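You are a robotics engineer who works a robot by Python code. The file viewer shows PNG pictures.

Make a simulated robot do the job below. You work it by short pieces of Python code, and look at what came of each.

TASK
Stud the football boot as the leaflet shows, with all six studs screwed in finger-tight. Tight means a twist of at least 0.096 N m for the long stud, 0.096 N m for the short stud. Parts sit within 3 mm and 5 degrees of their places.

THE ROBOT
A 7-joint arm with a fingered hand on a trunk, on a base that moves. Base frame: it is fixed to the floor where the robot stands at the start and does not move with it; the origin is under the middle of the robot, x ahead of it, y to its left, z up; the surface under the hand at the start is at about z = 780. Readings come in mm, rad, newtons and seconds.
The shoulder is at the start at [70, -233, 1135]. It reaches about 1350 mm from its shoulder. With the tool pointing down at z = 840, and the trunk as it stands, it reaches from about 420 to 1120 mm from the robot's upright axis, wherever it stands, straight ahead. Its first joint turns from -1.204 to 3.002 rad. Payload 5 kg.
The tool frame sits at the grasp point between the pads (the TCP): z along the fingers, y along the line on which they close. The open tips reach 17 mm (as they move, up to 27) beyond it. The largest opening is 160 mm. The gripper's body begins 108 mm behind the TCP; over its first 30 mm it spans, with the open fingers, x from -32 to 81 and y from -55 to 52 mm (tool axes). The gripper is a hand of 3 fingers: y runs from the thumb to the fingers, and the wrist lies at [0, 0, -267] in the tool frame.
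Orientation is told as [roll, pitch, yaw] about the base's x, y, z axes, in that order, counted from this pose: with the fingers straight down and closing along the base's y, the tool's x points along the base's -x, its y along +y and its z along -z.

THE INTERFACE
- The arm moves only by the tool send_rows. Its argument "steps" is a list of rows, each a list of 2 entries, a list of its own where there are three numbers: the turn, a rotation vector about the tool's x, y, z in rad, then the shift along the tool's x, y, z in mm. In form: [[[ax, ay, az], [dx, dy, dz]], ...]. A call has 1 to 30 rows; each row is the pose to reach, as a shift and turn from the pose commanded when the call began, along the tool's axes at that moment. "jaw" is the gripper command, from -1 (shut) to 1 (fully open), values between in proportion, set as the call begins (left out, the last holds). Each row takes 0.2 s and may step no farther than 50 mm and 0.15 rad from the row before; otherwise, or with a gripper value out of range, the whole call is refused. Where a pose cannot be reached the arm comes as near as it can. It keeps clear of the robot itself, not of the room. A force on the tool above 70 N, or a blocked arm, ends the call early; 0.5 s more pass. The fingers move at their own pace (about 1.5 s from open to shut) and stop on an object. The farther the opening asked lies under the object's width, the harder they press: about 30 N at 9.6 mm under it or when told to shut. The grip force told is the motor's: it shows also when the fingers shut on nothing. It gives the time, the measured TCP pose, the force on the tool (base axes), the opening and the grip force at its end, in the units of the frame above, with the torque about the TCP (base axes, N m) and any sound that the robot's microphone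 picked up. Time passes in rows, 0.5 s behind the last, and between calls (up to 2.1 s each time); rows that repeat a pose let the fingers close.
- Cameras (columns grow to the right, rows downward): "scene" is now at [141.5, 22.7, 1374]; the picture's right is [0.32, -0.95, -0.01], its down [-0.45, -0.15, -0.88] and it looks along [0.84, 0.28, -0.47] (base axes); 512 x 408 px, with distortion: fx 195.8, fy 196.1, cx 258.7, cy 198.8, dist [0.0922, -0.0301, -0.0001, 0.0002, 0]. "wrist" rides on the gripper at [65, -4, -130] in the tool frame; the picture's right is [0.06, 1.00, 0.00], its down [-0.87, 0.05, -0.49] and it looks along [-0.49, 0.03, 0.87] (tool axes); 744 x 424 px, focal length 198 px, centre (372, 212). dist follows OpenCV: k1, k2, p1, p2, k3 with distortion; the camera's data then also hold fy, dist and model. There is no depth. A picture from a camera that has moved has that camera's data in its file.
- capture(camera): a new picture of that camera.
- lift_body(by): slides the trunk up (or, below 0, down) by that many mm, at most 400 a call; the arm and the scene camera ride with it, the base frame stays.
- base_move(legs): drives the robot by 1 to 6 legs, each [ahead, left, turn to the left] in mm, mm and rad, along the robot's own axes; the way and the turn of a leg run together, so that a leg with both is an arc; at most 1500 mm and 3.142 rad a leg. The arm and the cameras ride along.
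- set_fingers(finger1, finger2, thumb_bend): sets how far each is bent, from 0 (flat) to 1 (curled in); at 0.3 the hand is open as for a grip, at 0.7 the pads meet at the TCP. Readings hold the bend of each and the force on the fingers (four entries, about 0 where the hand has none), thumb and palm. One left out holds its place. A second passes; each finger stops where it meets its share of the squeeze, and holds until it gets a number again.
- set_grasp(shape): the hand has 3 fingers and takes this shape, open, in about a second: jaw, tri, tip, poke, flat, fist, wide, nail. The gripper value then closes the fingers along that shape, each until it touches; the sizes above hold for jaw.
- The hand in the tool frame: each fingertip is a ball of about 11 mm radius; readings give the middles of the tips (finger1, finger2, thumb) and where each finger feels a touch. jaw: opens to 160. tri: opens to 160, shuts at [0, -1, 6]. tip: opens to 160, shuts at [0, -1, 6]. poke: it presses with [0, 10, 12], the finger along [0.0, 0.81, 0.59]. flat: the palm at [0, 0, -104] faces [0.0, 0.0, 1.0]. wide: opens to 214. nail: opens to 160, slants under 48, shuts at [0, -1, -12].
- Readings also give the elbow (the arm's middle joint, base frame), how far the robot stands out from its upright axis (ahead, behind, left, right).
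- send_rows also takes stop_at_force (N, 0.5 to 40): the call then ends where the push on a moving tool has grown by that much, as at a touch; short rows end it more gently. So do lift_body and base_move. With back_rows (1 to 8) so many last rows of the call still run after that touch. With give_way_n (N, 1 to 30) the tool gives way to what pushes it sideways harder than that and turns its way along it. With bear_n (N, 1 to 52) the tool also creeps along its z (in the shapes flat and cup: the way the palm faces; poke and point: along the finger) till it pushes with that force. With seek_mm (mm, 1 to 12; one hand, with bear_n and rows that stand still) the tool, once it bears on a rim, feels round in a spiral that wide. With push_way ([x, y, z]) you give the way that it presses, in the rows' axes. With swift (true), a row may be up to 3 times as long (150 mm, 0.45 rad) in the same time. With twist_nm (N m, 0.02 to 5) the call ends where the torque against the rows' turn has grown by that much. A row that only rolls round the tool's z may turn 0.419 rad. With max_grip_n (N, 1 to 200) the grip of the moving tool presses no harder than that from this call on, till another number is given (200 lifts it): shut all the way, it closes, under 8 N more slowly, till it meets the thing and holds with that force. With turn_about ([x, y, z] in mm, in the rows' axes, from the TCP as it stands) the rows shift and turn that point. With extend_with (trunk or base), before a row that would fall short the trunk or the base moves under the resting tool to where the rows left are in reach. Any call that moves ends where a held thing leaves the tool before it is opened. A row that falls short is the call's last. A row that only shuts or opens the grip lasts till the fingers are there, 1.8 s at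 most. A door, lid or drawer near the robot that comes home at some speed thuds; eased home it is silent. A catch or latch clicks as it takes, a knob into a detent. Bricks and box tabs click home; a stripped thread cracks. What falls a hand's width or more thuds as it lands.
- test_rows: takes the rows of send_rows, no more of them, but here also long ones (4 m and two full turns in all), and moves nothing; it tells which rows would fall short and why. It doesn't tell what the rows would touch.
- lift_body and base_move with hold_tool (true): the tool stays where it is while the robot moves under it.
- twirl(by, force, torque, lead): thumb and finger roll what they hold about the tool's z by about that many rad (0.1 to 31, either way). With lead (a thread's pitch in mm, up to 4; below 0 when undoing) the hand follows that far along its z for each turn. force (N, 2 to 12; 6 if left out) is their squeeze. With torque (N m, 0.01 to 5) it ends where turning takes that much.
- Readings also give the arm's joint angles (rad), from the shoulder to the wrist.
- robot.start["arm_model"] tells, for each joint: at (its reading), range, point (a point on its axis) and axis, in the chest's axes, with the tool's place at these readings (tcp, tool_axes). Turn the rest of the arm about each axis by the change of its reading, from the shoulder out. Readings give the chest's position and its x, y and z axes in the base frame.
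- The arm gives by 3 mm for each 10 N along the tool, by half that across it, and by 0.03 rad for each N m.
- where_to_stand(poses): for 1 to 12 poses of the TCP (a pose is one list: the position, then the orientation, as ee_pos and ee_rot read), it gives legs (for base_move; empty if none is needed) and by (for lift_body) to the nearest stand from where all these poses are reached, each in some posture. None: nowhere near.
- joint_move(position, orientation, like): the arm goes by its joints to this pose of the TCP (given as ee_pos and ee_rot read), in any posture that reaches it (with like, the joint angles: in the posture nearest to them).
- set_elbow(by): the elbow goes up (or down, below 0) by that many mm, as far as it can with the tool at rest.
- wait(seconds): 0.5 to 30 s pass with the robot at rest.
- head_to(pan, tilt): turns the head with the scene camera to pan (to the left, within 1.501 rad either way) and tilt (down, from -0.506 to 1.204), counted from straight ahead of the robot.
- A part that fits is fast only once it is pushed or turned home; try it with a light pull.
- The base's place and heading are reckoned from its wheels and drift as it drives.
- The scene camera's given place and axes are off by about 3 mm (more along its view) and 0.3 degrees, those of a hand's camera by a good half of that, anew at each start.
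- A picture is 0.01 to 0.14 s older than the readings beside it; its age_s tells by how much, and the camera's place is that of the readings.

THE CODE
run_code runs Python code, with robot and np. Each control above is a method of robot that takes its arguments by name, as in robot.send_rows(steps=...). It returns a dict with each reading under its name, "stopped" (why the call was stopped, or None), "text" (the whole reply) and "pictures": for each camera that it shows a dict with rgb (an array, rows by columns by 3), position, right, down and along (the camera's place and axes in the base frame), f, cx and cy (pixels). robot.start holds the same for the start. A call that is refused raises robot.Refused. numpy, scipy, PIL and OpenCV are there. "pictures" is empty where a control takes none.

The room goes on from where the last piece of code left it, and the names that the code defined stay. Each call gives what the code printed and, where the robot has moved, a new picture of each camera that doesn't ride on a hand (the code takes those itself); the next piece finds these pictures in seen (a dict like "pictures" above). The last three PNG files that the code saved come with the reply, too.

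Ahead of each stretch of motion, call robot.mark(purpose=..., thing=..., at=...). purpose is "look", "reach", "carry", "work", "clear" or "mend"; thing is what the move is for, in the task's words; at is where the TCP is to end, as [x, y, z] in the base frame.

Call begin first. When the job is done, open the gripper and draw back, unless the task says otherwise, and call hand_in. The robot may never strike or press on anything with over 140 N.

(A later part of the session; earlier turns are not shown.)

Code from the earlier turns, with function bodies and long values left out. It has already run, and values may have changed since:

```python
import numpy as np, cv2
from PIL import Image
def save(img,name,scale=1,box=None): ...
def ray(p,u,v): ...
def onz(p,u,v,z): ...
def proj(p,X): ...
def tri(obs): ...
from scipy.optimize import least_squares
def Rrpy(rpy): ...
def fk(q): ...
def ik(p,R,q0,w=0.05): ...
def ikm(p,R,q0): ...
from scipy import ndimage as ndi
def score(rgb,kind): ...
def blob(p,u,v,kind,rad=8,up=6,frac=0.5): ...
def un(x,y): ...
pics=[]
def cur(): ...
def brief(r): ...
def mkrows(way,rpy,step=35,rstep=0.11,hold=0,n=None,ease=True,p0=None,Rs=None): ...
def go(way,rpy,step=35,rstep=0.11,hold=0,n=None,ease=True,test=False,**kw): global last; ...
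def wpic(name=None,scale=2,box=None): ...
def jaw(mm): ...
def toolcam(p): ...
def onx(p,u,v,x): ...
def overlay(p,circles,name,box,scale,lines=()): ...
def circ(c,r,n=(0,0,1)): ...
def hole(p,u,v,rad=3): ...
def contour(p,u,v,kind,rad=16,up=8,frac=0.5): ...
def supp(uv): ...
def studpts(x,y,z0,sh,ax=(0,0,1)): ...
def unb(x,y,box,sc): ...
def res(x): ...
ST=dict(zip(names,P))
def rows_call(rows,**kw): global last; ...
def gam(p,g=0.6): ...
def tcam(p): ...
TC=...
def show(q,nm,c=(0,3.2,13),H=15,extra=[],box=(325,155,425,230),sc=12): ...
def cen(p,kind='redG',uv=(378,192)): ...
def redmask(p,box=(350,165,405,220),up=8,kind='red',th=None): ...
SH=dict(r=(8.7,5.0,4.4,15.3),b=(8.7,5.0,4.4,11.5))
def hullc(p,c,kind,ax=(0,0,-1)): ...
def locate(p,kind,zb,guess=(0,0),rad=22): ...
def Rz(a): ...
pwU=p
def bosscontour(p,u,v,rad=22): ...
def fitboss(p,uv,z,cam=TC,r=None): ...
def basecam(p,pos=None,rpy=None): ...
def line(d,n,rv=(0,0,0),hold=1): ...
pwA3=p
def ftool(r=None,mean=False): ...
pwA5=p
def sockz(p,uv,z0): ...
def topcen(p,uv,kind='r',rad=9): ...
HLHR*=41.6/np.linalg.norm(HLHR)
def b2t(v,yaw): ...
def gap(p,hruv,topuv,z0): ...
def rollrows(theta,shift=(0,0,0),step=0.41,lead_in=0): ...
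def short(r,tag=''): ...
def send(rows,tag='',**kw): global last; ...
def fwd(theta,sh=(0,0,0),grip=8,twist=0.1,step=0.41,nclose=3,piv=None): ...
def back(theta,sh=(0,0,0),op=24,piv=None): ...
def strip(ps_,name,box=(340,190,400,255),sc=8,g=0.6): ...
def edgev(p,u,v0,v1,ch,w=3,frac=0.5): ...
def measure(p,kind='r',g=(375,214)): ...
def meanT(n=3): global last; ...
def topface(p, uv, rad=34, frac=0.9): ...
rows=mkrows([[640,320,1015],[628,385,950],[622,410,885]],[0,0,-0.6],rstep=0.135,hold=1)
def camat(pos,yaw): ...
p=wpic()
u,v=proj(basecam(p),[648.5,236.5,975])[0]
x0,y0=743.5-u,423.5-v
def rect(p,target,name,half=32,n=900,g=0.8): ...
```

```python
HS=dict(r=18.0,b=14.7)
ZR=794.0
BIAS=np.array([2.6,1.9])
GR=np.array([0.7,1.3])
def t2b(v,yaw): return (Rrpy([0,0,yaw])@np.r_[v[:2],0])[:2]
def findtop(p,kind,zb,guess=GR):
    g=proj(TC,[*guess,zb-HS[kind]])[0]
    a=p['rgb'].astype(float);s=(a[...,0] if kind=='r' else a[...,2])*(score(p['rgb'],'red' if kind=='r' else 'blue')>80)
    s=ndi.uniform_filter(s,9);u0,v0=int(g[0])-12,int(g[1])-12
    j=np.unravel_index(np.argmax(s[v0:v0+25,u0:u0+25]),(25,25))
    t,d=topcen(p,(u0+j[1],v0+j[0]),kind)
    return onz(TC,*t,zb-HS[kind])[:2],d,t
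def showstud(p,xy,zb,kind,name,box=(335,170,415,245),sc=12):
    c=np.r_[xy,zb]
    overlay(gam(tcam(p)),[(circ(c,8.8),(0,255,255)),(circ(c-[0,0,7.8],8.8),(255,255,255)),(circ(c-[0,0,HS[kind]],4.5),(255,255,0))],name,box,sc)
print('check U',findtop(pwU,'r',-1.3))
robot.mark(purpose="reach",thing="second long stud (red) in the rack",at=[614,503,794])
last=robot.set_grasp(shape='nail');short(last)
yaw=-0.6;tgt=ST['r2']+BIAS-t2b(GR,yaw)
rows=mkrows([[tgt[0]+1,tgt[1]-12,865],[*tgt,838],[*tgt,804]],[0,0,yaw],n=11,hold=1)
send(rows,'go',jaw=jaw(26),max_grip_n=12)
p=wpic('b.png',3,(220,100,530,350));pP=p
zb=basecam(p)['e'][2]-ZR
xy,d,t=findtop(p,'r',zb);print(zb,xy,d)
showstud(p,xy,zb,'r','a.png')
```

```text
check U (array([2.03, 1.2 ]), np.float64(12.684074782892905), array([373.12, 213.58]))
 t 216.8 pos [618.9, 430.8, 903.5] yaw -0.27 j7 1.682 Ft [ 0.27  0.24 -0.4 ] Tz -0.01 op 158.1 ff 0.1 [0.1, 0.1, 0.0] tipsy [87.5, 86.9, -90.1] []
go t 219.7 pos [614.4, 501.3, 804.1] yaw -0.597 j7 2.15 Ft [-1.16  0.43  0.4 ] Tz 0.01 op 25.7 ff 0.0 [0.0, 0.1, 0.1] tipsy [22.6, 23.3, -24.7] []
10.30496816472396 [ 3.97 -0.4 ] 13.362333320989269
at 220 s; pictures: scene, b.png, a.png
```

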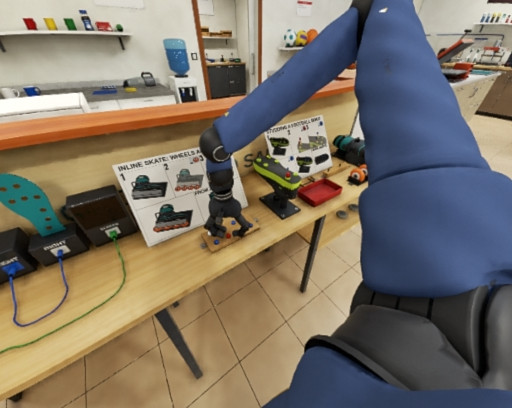

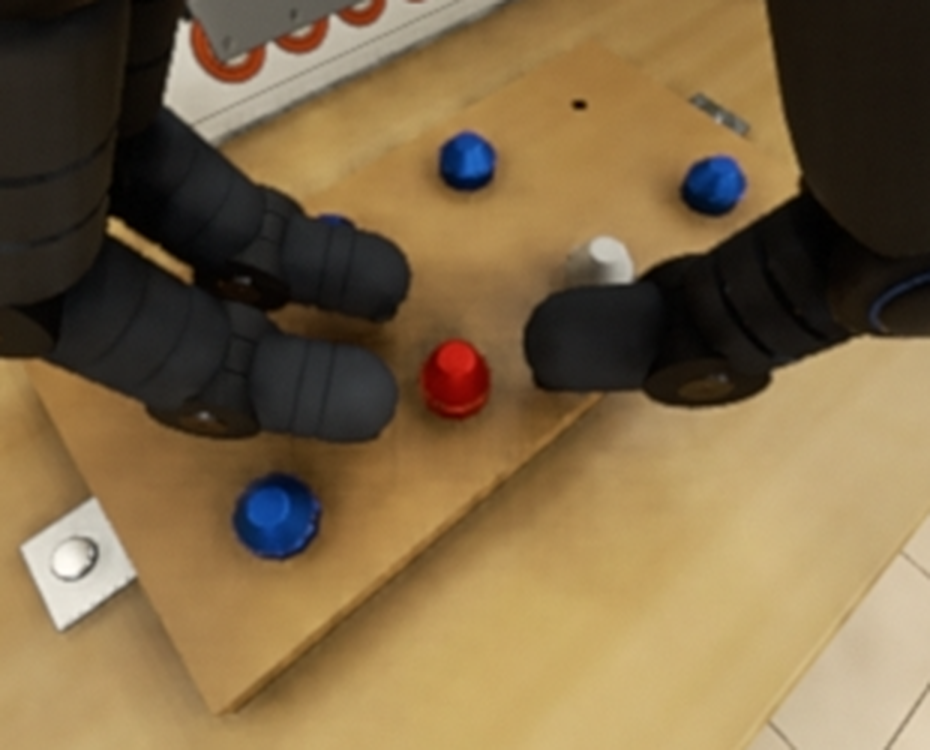

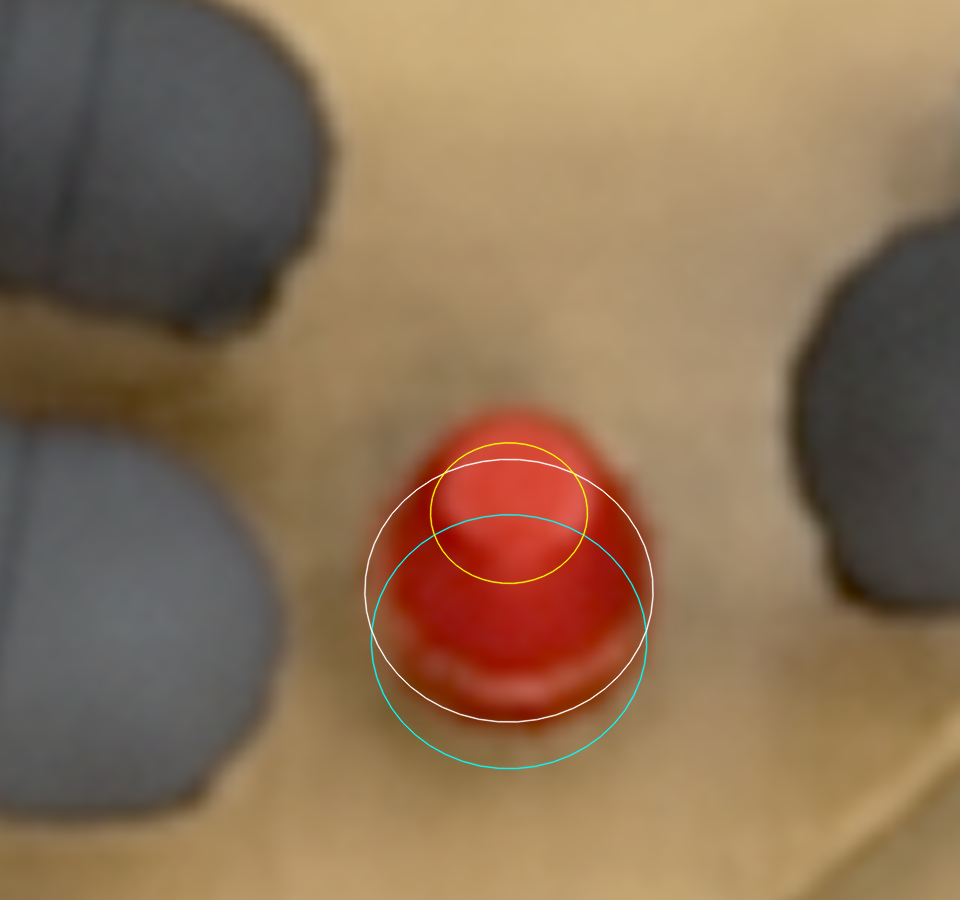

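```python
SH['r']=(8.7,5.0,4.4,15.3)
GR=np.array([-0.4,1.3])
xy,e=locate(p,'r',zb);print(xy,e)
d=xy-GR
def touchdown(d,zb):
    zs=[zb*0.35,zb-3.0]+list(np.arange(zb-2.0,zb+5,0.8))
    rows=[[[0,0,0],[d[0]*min(1,(i+1)/2),d[1]*min(1,(i+1)/2),float(z)]] for i,z in enumerate(zs)]
    return send(rows,'touch',stop_at_force=1.0)
touchdown(d,zb)
p=wpic();print(locate(p,'r',-1.2),last['fingertips'])
show(p,'a.png',c=(0,1.2,-1.2),box=(315,160,435,250),sc=10)
```

```text
[1.14 0.46] [ 0.89 -1.24 -0.82 -0.96]
touch t 221.8 pos [614.3, 500.4, 792.1] yaw -0.597 j7 2.149 Ft [ 0.77  0.07 -0.7 ] Tz -0.04 op 25.9 ff 0.1 [0.0, 0.0, 0.0] tipsy [22.6, 24.3, -24.7] ["stopped in row 8: the force on the tool changed by as much as was asked; the commanded pose now lies on the row's line, as far along as the tool got"]
(array([1.34, 0.89]), array([ 0.79, -0.9 , -0.79, -1.14])) [[14.4, 22.6, -12.4], [-15.4, 24.3, -12.0], [-0.9, -24.7, -13.1]]
at 222 s; pictures: scene, a.png
```

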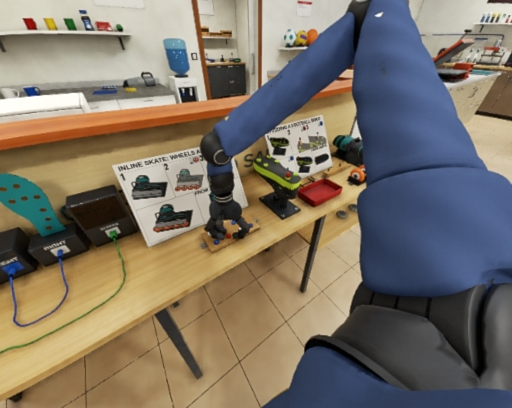

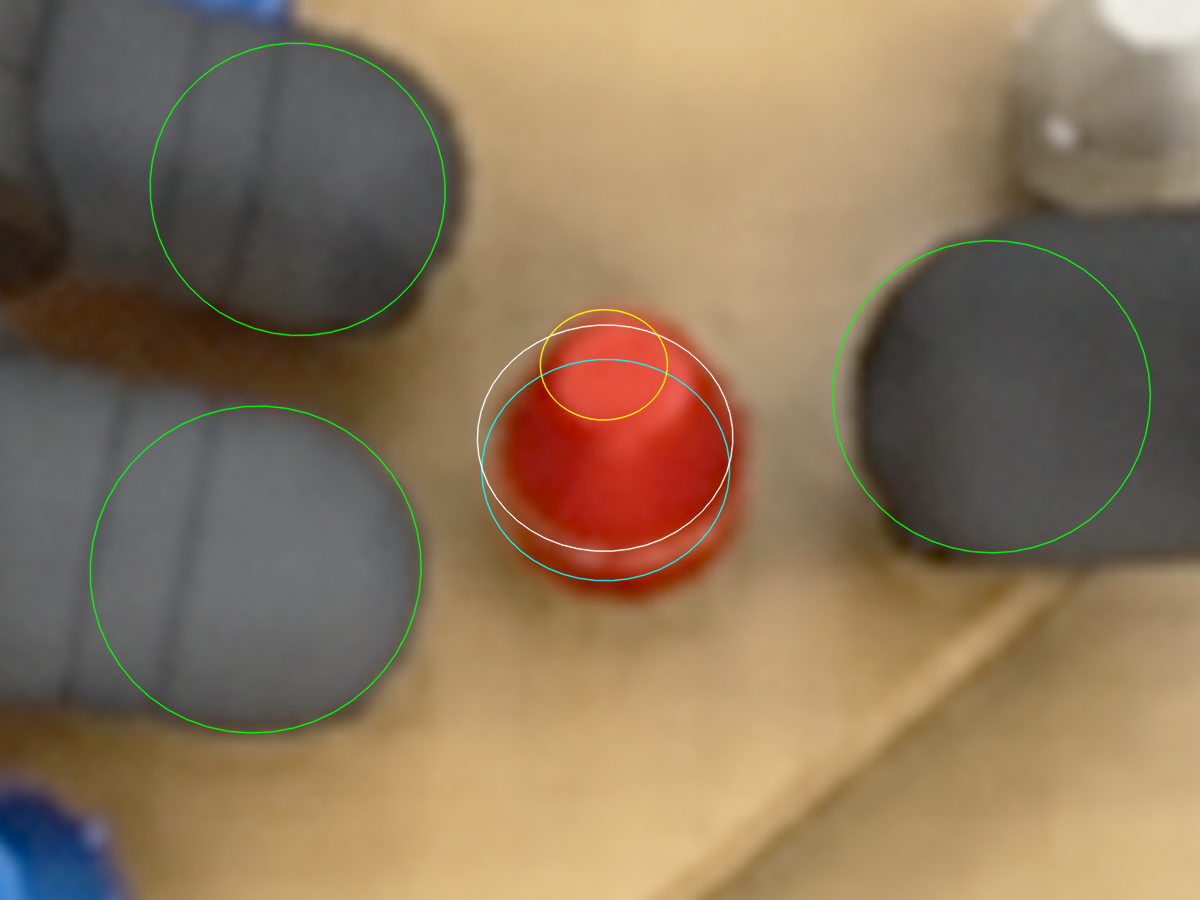

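```python
send([[[0,0,0],[1.5,-0.4,0]]]*5,'bear',bear_n=1.2)
p=wpic();print(locate(p,'r',-1.2),last['fingertips'])
show(p,'a.png',c=(0,1.2,-1.2),box=(315,160,435,250),sc=10)
```

```text
bear t 223.3 pos [613.7, 501.6, 792.5] yaw -0.595 j7 2.152 Ft [ 0.13  0.38 -3.2 ] Tz 0.03 op 25.7 ff 0.0 [1.2, 1.2, 0.4] tipsy [22.6, 24.3, -24.7] ['mean force: [-0.08, 0.45, 1.97]', 'touch: [[18.7, 19.2, -0.8], [-11.1, 17.6, -0.8], [0.2, -24.3, -0.1]]']
(array([-2.17,  0.98]), array([ 0.97, -0.54,  2.52, -2.46])) [[14.4, 22.6, -12.4], [-15.4, 24.3, -12.0], [-0.9, -24.7, -13.1]]
at 223 s; pictures: scene, a.png
```

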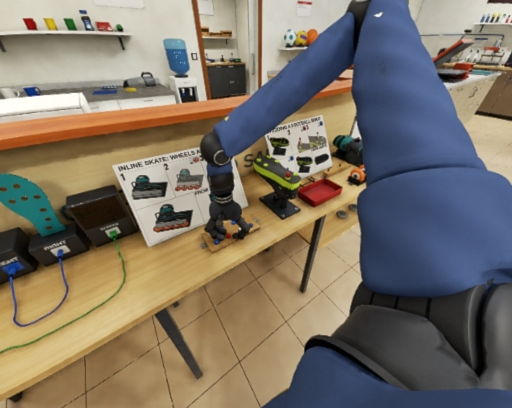

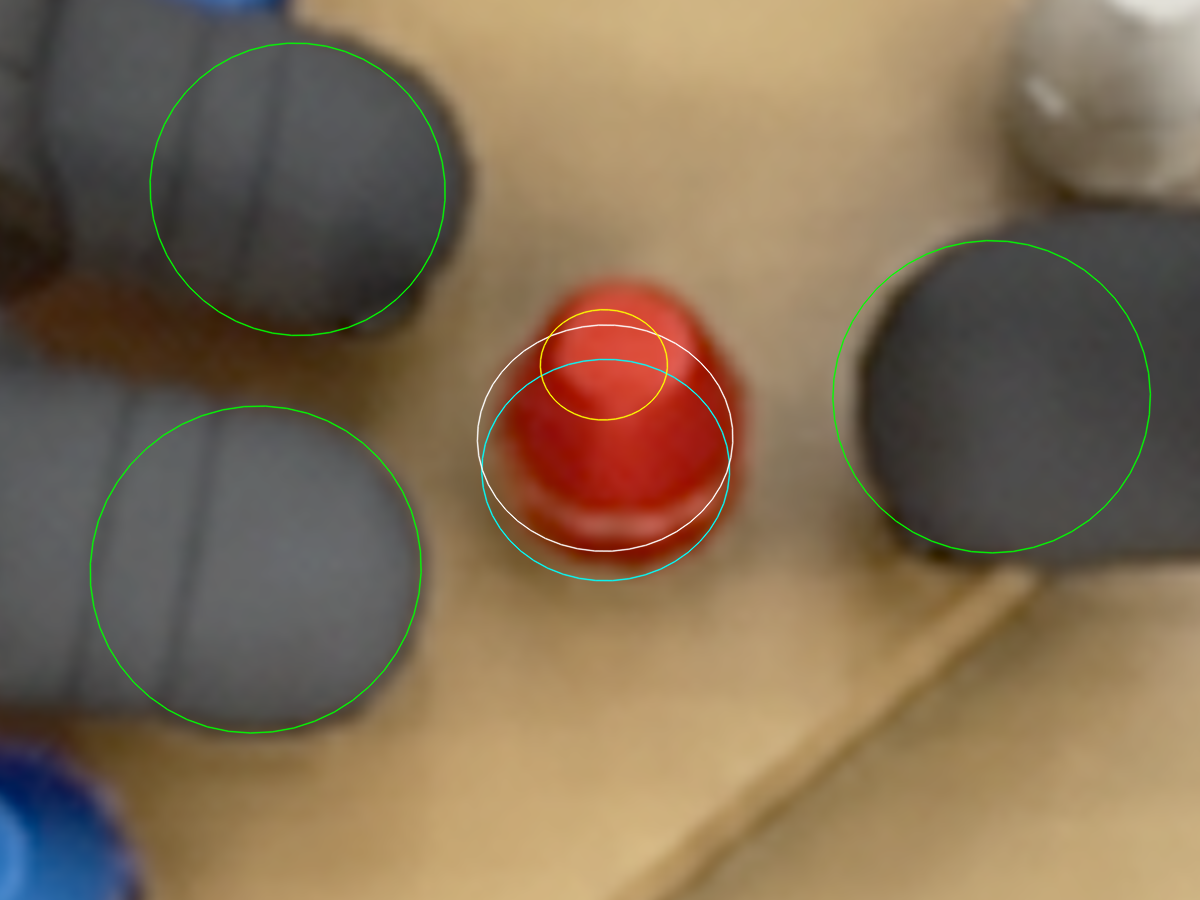

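```python
def redmask(p,box=(350,165,405,220),up=8,kind='red',th=None):
    s=score(p['rgb'],kind)[box[1]:box[3],box[0]:box[2]];c=cv2.resize(s,None,fx=up,fy=up,interpolation=cv2.INTER_CUBIC)
    if th is None: th=120 if kind=='red' else 15
    m=c>th;l,n=ndi.label(ndi.binary_dilation(m,iterations=12));k=np.argmax(ndi.sum(m,l,range(1,n+1)))+1
    yy,xx=np.nonzero((l==k)&m);P=np.stack([(xx+.5)/up-.5+box[0],(yy+.5)/up-.5+box[1]],1).astype(np.float32)
    h=cv2.convexHull(P);M=cv2.moments(h)
    return np.array([M['m10']/M['m00'],M['m01']/M['m00']]),np.array([P[:,0].min(),P[:,0].max(),P[:,1].min(),P[:,1].max()])
print('U',locate(pwU,'r',-1.3),'now',locate(p,'r',-1.2))
send([[[0,0,0],[0,-0.3,-1.2]]]*2,'ease')
if max(last['finger forces'])<0.6:
    send([[[0,0,0],[0,0,0]]]*9,'close',jaw=-1,max_grip_n=3)
p=wpic();print(last['fingertips'])
show(p,'a.png',c=(0,1.2,-1.2),box=(315,160,435,250),sc=10)
```

```text
U (array([0.04, 1.31]), array([ 0.14, -0.32, -0.58,  0.09], dtype=float32)) now (array([-0.65,  0.91]), array([ 0.48, -0.28, -0.64,  0.2 ], dtype=float32))
ease t 223.8 pos [613.1, 501.0, 793.7] yaw -0.595 j7 2.152 Ft [ 0.36  0.36 -0.4 ] Tz 0.0 op 25.7 ff 0.0 [0.2, 0.2, 0.0] tipsy [23.9, 24.1, -24.7] []
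close t 226.8 pos [613.1, 501.2, 793.9] yaw -0.595 j7 2.152 Ft [-0.31 -1.   -0.49] Tz 0.0 op 3.0 ff 3.2 [1.7, 1.6, 3.1] tipsy [10.3, 9.7, -15.3] ['mean force: [0.17, -0.19, 0.32]', 'touch: [[8.4, 6.1, -7.2], [-6.9, 6.3, -8.1], [0.7, -5.4, -9.0]]']
[[15.0, 10.3, -12.1], [-14.6, 9.7, -11.2], [-0.2, -15.3, -12.7]]
at 227 s; pictures: scene, a.png
```

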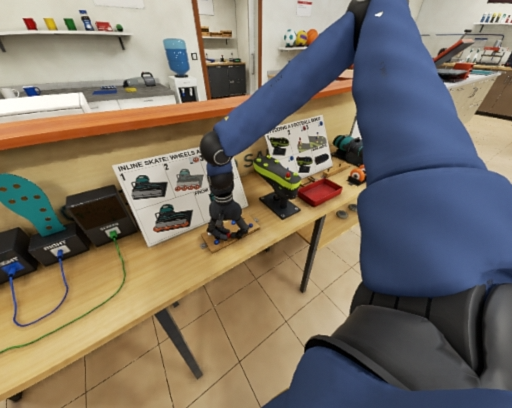

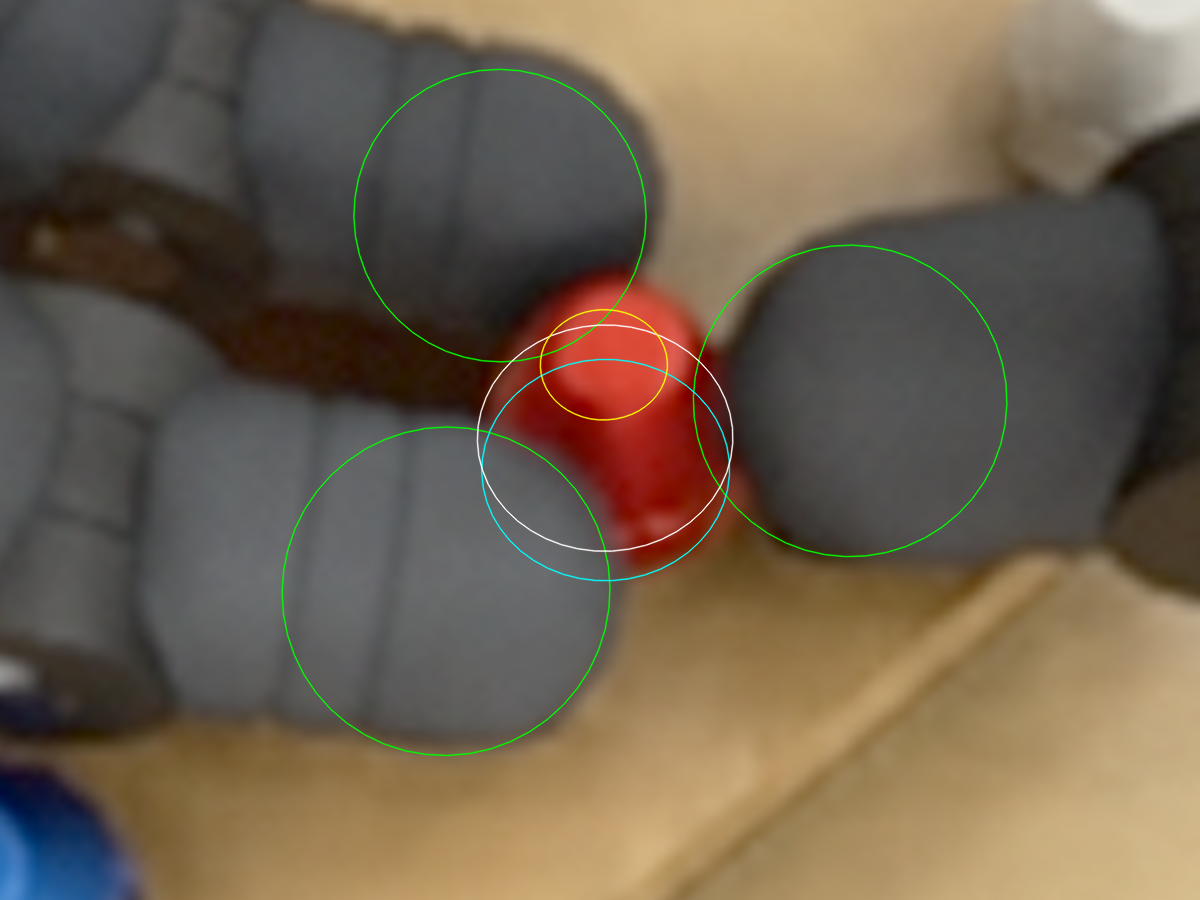

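```python
pG=p
robot.mark(purpose="carry",thing="second long stud (red) to the right heel socket",at=[655,196,980])
send([[[0,0,0],[0,-0.6,-z]] for z in (1.5,4,8,13,19,26)],'lift')
p=wpic();print(last['fingertips'])
strip([pG,p],'a.png',box=(345,192,395,242),sc=14)
```

```text
lift t 228.5 pos [613.2, 502.6, 818.5] yaw -0.595 j7 2.157 Ft [ 0.36  0.36 -0.2 ] Tz 0.02 op 2.6 ff 3.1 [1.6, 1.8, 2.2] tipsy [10.3, 9.7, -14.9] ['touch: [[8.0, 5.4, -8.2], [-7.4, 5.9, -7.8], [0.5, -6.0, -9.7]]']
[[15.0, 10.3, -12.1], [-14.6, 9.7, -11.2], [0.0, -14.9, -13.4]]
at 228 s; pictures: scene, a.png
```

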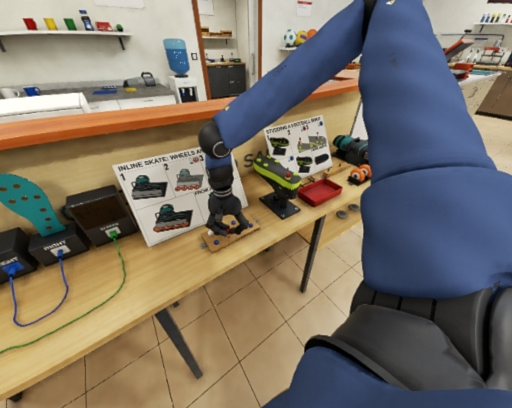

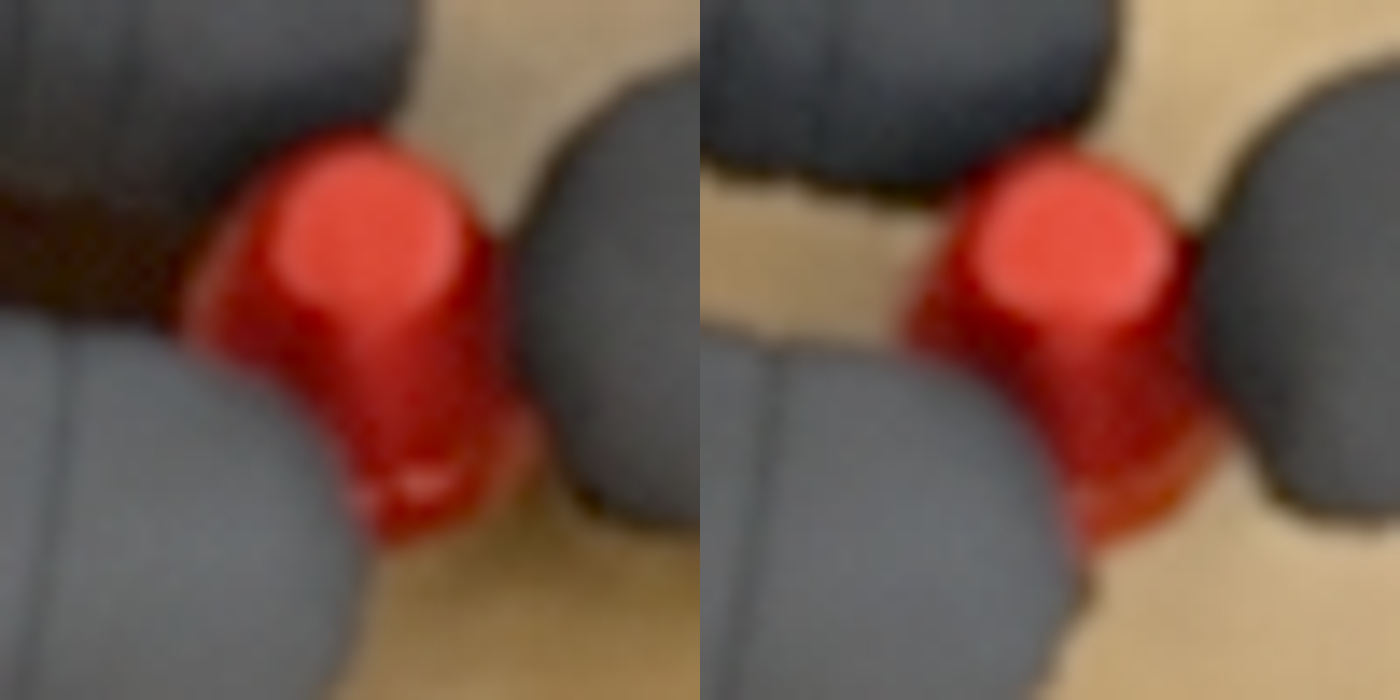

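```python
SOCK=dict(hl=np.array([648.3,236.8]),hr=np.array([655.0,195.8]),ml=np.array([774.5,268.8]),mr=np.array([784.3,208.8]),tl=np.array([830,274.5]),tr=np.array([839,218.8]))
ZS=970.8
yaw=-0.78;tgt=SOCK['hr']-t2b([21,-9],yaw)
rows=mkrows([[625,465,905],[650,340,1005],[*tgt,1004]],[0,0,yaw],step=32,hold=1)
send(rows,'go')
p=wpic('b.png',4,(240,120,510,380));pH=p
strip([pics[-2],p],'a.png',box=(345,192,395,242),sc=14)
z0=basecam(p)['e'][2]-ZS
s=sockz(p,proj(TC,[21,-9,z0])[0],z0);print(z0,s,'hl',s[:2]+b2t(HLHR,last['ee_rot'][2]))
```

```text
go t 232.6 pos [672.2, 184.9, 1002.8] yaw -0.783 j7 1.585 Ft [ 0.64 -0.49 -0.1 ] Tz -0.02 op 2.9 ff 3.2 [1.3, 1.5, 2.1] tipsy [10.3, 10.3, -14.9] ['touch: [[7.7, 6.1, -8.0], [-7.6, 6.9, -8.5], [-0.1, -6.0, -9.3]]']
31.814025214593812 [21.67 -5.56 32.21] hl [55.38 18.81]
at 233 s; pictures: scene, b.png, a.png
```

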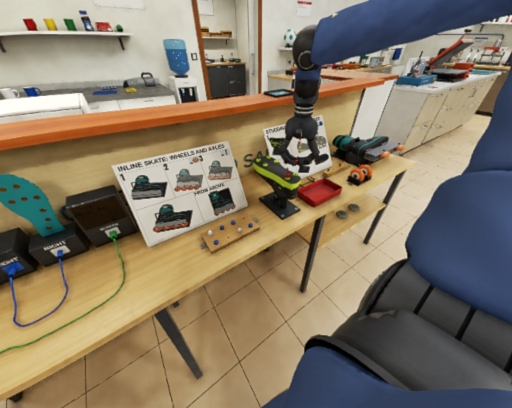

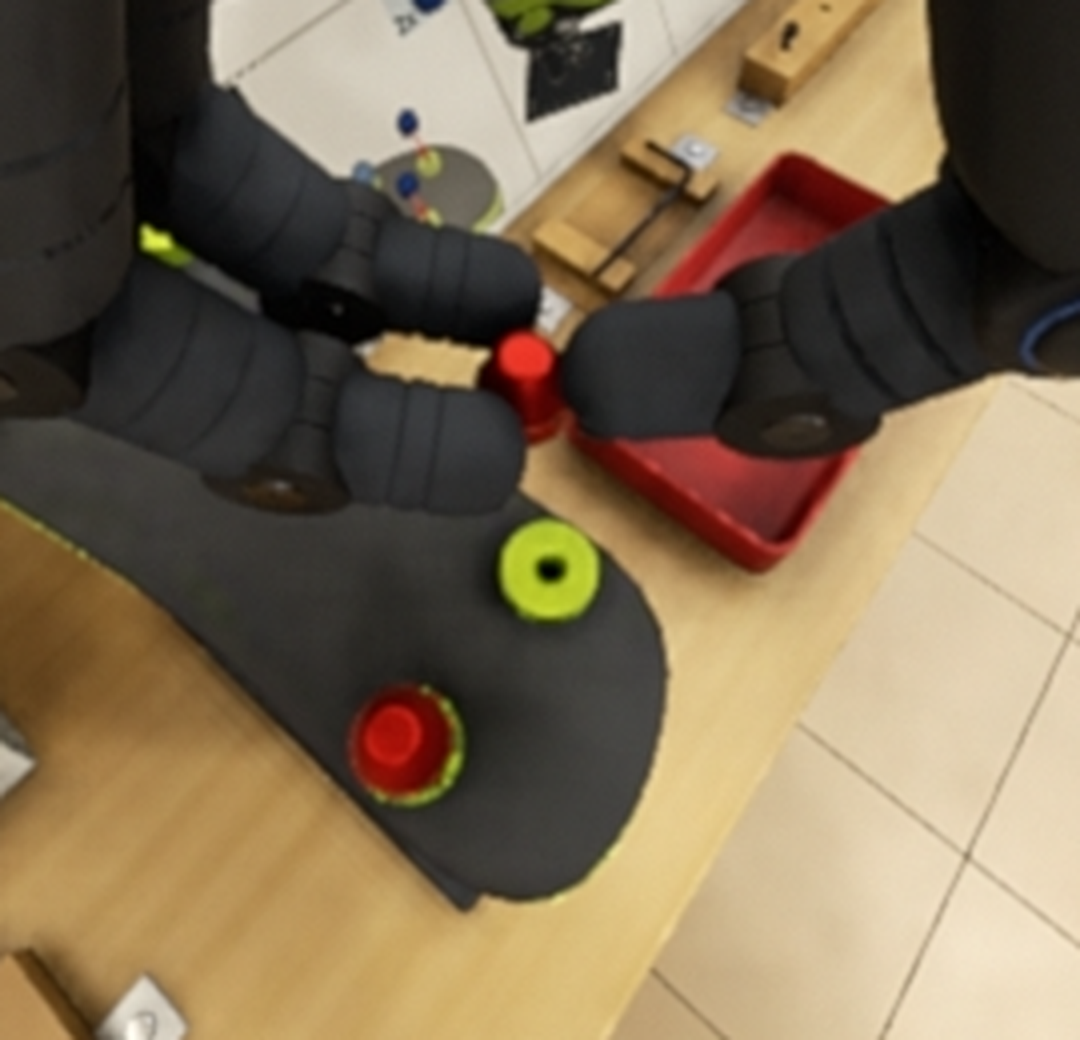

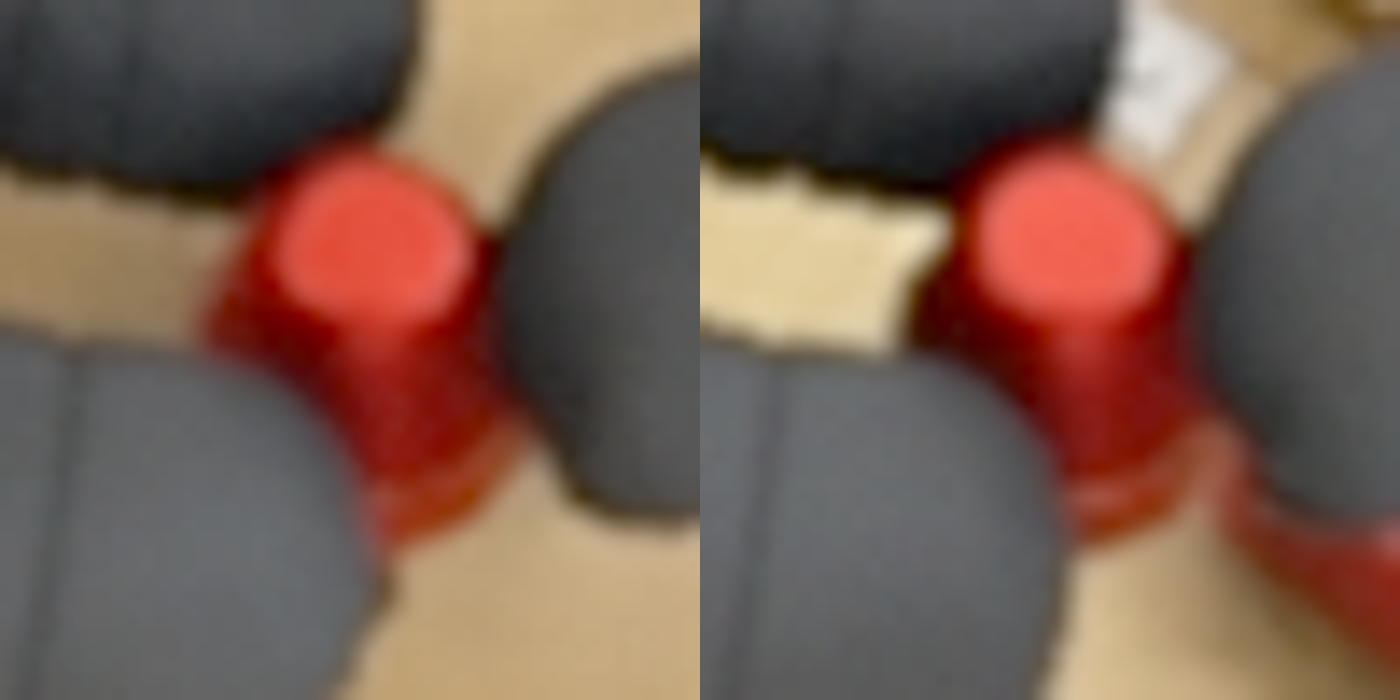

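```python
def refstud(p,kind,xy,zs):
    uv,_=hullc(TC,[*xy,zs-2],kind);rad=24;box=(int(uv[0]-rad),int(uv[1]-rad),int(uv[0]+rad),int(uv[1]+rad))
    g=proj(TC,[*xy,zs-HS[kind]])[0]
    t,d=topcen(p,g,kind)
    return onz(TC,*t,zs-HS[kind])[:2],locate(p,kind,zs-1.5,guess=xy,rad=24)
r0=refstud(pH,'r',s[:2]+b2t(HLHR,last['ee_rot'][2]),s[2]);print(r0)
d=np.array([20.8,-6.3,19.0])
send(line(d,4),'over')
p=wpic('b.png',5,(250,150,460,330));pI=p
for z in (12.2,13.2,14.2):
    r1=refstud(p,'r',r0[0]-d[:2],z);print(z,r1,'socket',s[:2]+r1[0]-r0[0],s[:2]+r1[1][0]-r0[1][0])
```

```text
(array([56.48, 19.  ]), (array([55.27, 19.49]), array([ 0.94, -1.1 ,  0.83, -0.81], dtype=float32)))
over t 233.7 pos [653.6, 194.9, 984.4] yaw -0.783 j7 1.628 Ft [ 0.35 -0.35 -0.4 ] Tz 0.01 op 2.9 ff 3.2 [1.4, 1.6, 2.0] tipsy [10.3, 10.3, -14.9] ['touch: [[7.7, 5.9, -8.4], [-7.5, 5.4, -7.9], [0.2, -5.3, -10.9]]']
12.2 (array([37.48, 24.62]), (array([34.42, 25.32]), array([ 1.02, -1.38,  1.61, -1.05], dtype=float32))) socket [2.67 0.06] [0.82 0.27]
13.2 (array([37.66, 24.8 ]), (array([34.2 , 25.54]), array([ 0.92, -1.28,  1.52, -0.95], dtype=float32))) socket [2.85 0.24] [0.6  0.49]
14.2 (array([37.52, 24.67]), (array([33.98, 25.76]), array([ 0.83, -1.19,  1.42, -0.85], dtype=float32))) socket [2.71 0.11] [0.38 0.71]
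at 234 s; pictures: scene, b.png
```

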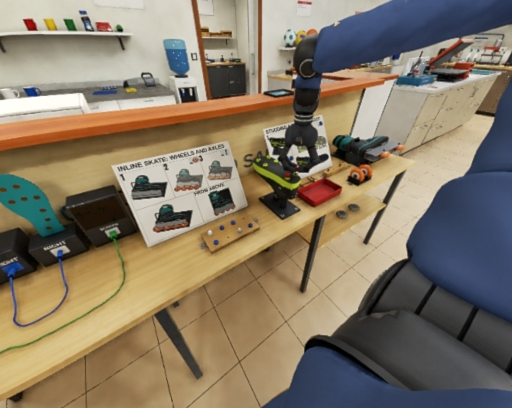

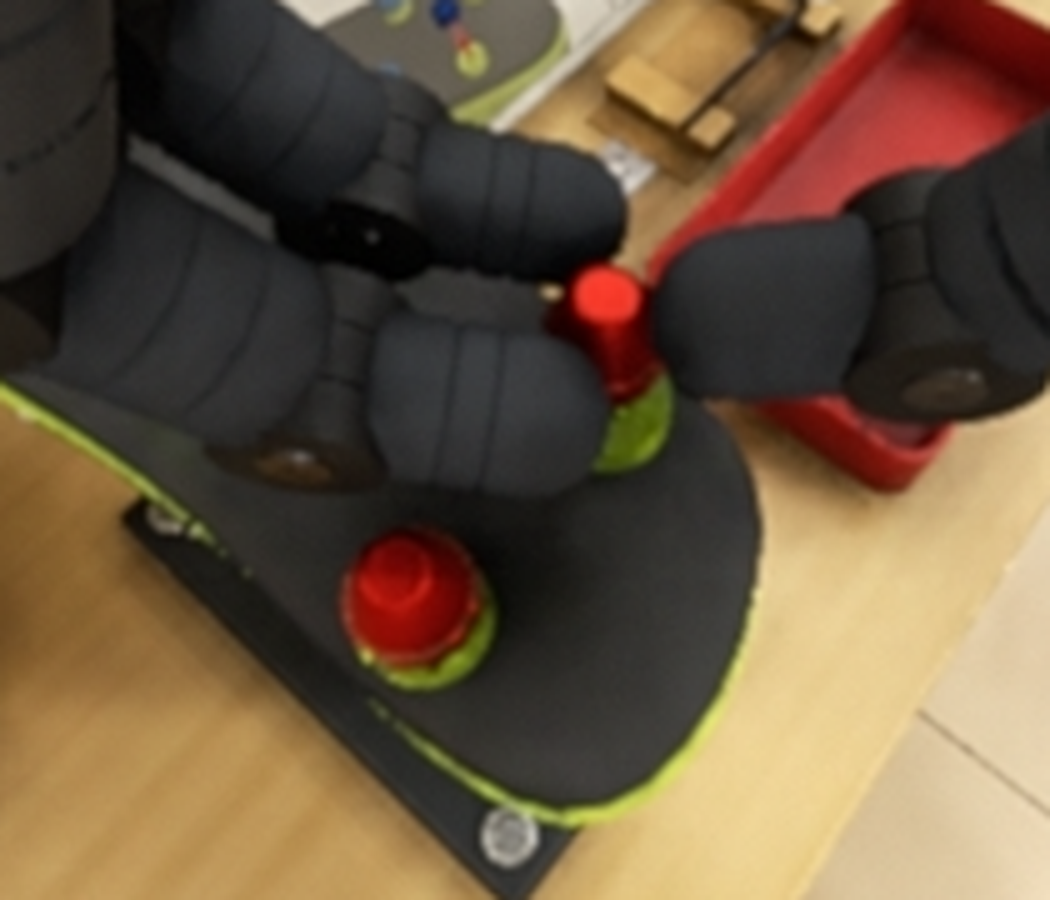

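```python
def rimfit(p,zs,guess,name=None):
    # visible lower-right outline of the socket under the held stud, against the dark sole
    sc=score(p['rgb'],'lime');c0=proj(TC,[*guess,zs+3.7])[0];pts=[];dirs=[]
    for a in np.radians(np.arange(185,275,6)):
        d=np.array([np.cos(a),np.sin(a)]);rs=np.arange(8,22,0.05)
        pr=ndi.map_coordinates(sc,[c0[1]+rs*d[1],c0[0]+rs*d[0]],order=3)
        if pr.max()<60: continue
        i=np.nonzero(pr>0.5*pr.max())[0][-1];pts.append(c0+rs[i]*d)
    pts=np.array(pts)
    def res(x):
        uv=proj(TC,np.vstack([circ([*x,zs],10.1),circ([*x,zs+7.5],10.1)])).astype(np.float32);h=cv2.convexHull(uv)
        return np.array([cv2.pointPolygonTest(h,(float(q[0]),float(q[1])),True) for q in pts])
    f=least_squares(res,np.array(guess,float),jac=lambda x:np.stack([res(x+d)-res(x-d) for d in np.eye(2)*.5],1),loss='soft_l1',f_scale=0.3)
    if name: overlay(gam(tcam(p)),[(circ([*f.x,zs],10.1),(255,0,255)),(circ([*f.x,zs+7.5],10.1),(255,0,255))],name,(340,160,410,230),12)
    return f.x,len(pts),np.abs(f.fun).mean()
print('first stud, before lowering',rimfit(pwA3,17,(0,1.6)),'seated on thread',rimfit(pwA5,7.7,(0.8,2.8)))
print('now',rimfit(pI,13.2,(0.6,0.5),'a.png'))
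```

```text
first stud, before lowering (array([-0.67,  2.22]), 11, np.float64(0.12067535556878366)) seated on thread (array([-0.18,  3.01]), 7, np.float64(0.17066931214678252))
now (array([0.46, 0.49]), 15, np.float64(0.08315831537533065))
at 234 s; pictures: a.png
```

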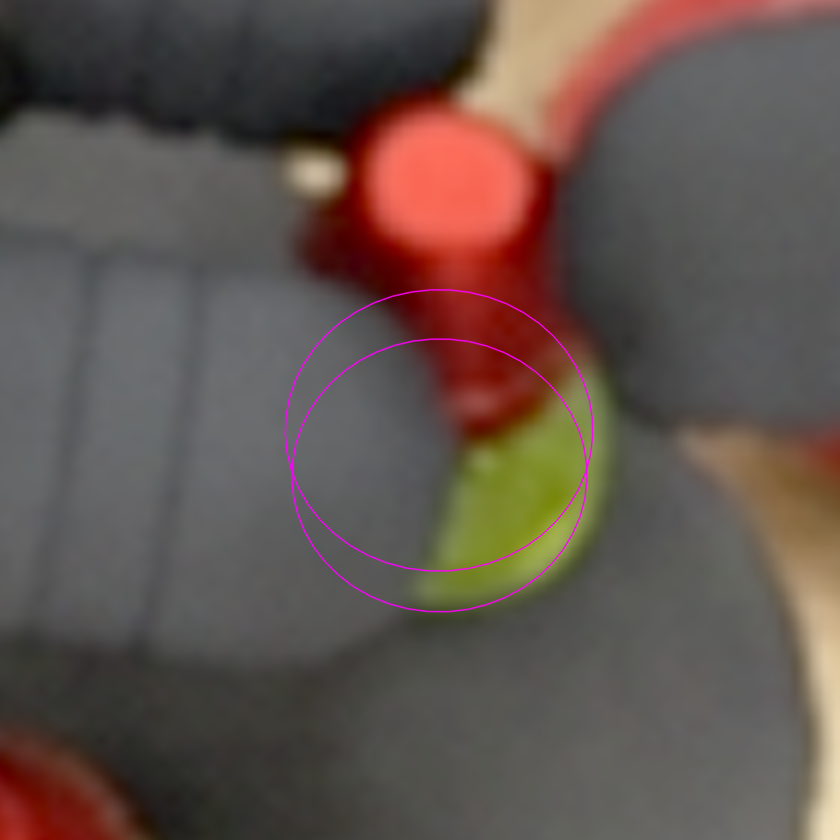

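```python
def tcam(p):
    q=dict(p)
    for k in('position','right','down','along','cx','cy'): q[k]=TC[k]
    return q
robot.mark(purpose="work",thing="second long stud (red): seat its pin in the right heel socket",at=[654,195,975])
rows=[[[0,0,0],[0.3,-0.4,z]] for z in [2,4,5.5,6.5,7.5,8.5,9.5,10.5,11.5,12.5]]
send(rows,'in',stop_at_force=1.8)
p=wpic();pJ=p
zs=basecam(p)['e'][2]-ZS;print(zs,rimfit(p,zs,(0.3,0.8),'a.png'),locate(p,'r',zs-1.5,guess=(34,25),rad=24))
strip([pI,p],'b.png',box=(345,192,395,242),sc=14)
```

```text
in t 235.3 pos [653.2, 195.7, 978.1] yaw -0.783 j7 1.634 Ft [ 1.84 -1.69  0.6 ] Tz 0.06 op 2.1 ff 3.6 [1.8, 0.7, 2.9] tipsy [10.3, 9.6, -16.2] ['touch: [[7.8, 5.1, -4.6], [-7.1, 5.1, -7.7], [0.2, -6.4, -9.1]]', "stopped in row 6: the force on the tool changed by as much as was asked; the commanded pose now lies on the row's line, as far along as the tool got"]
6.377579987200534 (array([0.4 , 0.15]), 10, np.float64(0.0691196604767838)) (array([34.2 , 25.44]), array([ 0.73, -1.12,  0.16, -0.58], dtype=float32))
at 235 s; pictures: scene, a.png, b.png
```

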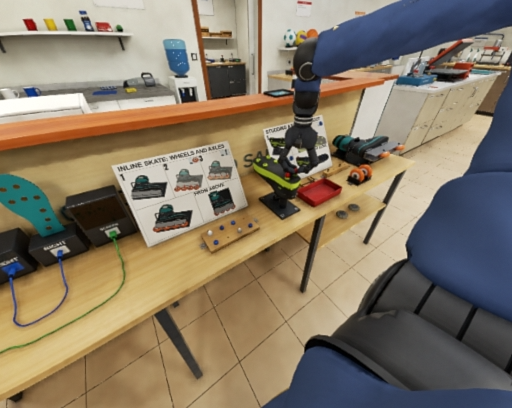

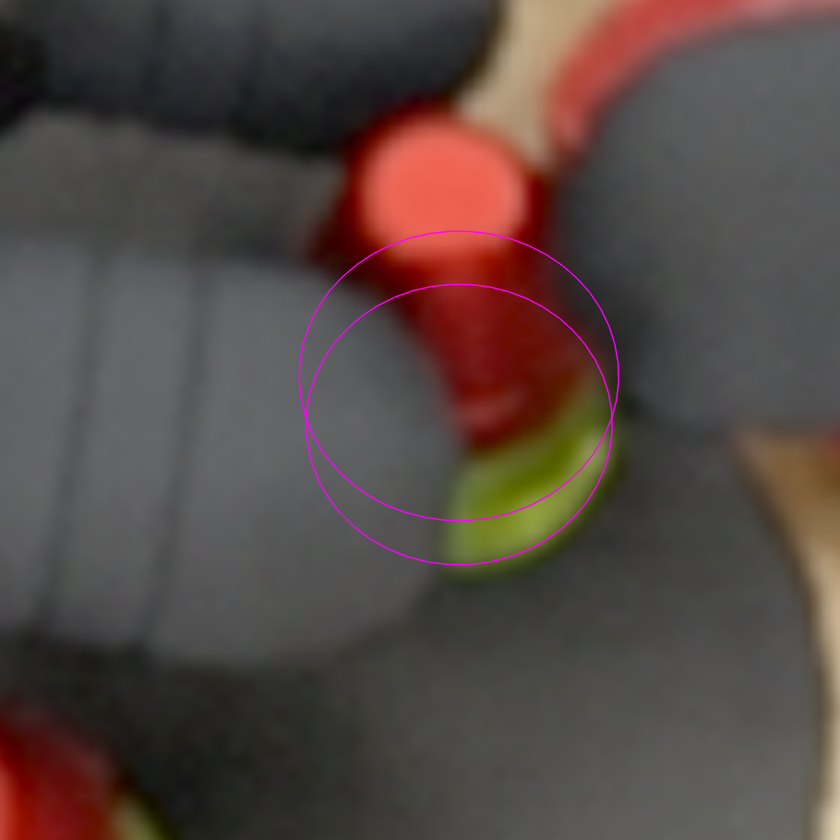

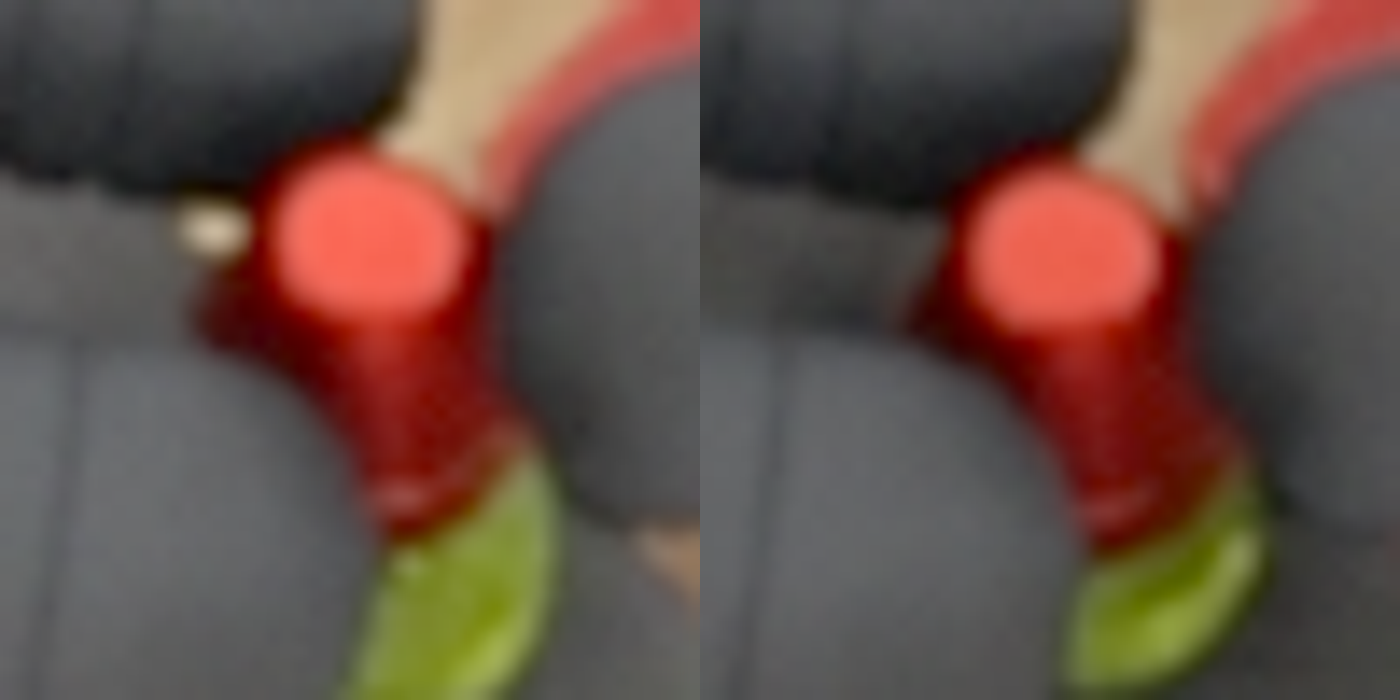

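```python
robot.mark(purpose="work",thing="second long stud (red): screw it into the right heel socket",at=[654,195,977])
sh=[0.4,-0.6,0]
send([[[0,0,0],sh]]*2+rollrows(1.25,sh,0.25),'start',bear_n=1.5,turn_about=[-0.3,1.5,0],twist_nm=0.1)
pa=wpic()
send([[[0,0,0],[0,0,-0.8]],[[0,0,0],[0,0,-1.6]],[[0,0,0],[0,0,-1.6]]],'pull')
pb=wpic()
print(ftool(mean=True))
strip([pa,pb],'b.png',box=(345,192,395,247),sc=14)
```

```text
start t 237.2 pos [652.8, 197.3, 977.3] yaw -2.036 j7 2.871 Ft [ 0.18 -2.77 -0.89] Tz 0.04 op 2.1 ff 3.2 [2.0, 0.8, 3.5] tipsy [10.3, 9.6, -16.2] ['touch: [[7.9, 4.4, -3.3], [-6.1, 4.2, -8.2], [0.6, -6.1, -9.6]]']
pull t 238.2 pos [654.8, 198.4, 977.8] yaw -2.034 j7 2.878 Ft [-0.49 -2.1  -0.2 ] Tz -0.01 op 1.7 ff 3.0 [0.5, 0.5, 2.7] tipsy [9.1, 9.6, -16.2] ['touch: [[8.1, 4.1, -5.5], [-7.0, 4.0, -8.6], [-0.7, -6.0, -8.5]]']
[-0.49 -2.1  -0.2 ]
at 238 s; pictures: scene, b.png
```

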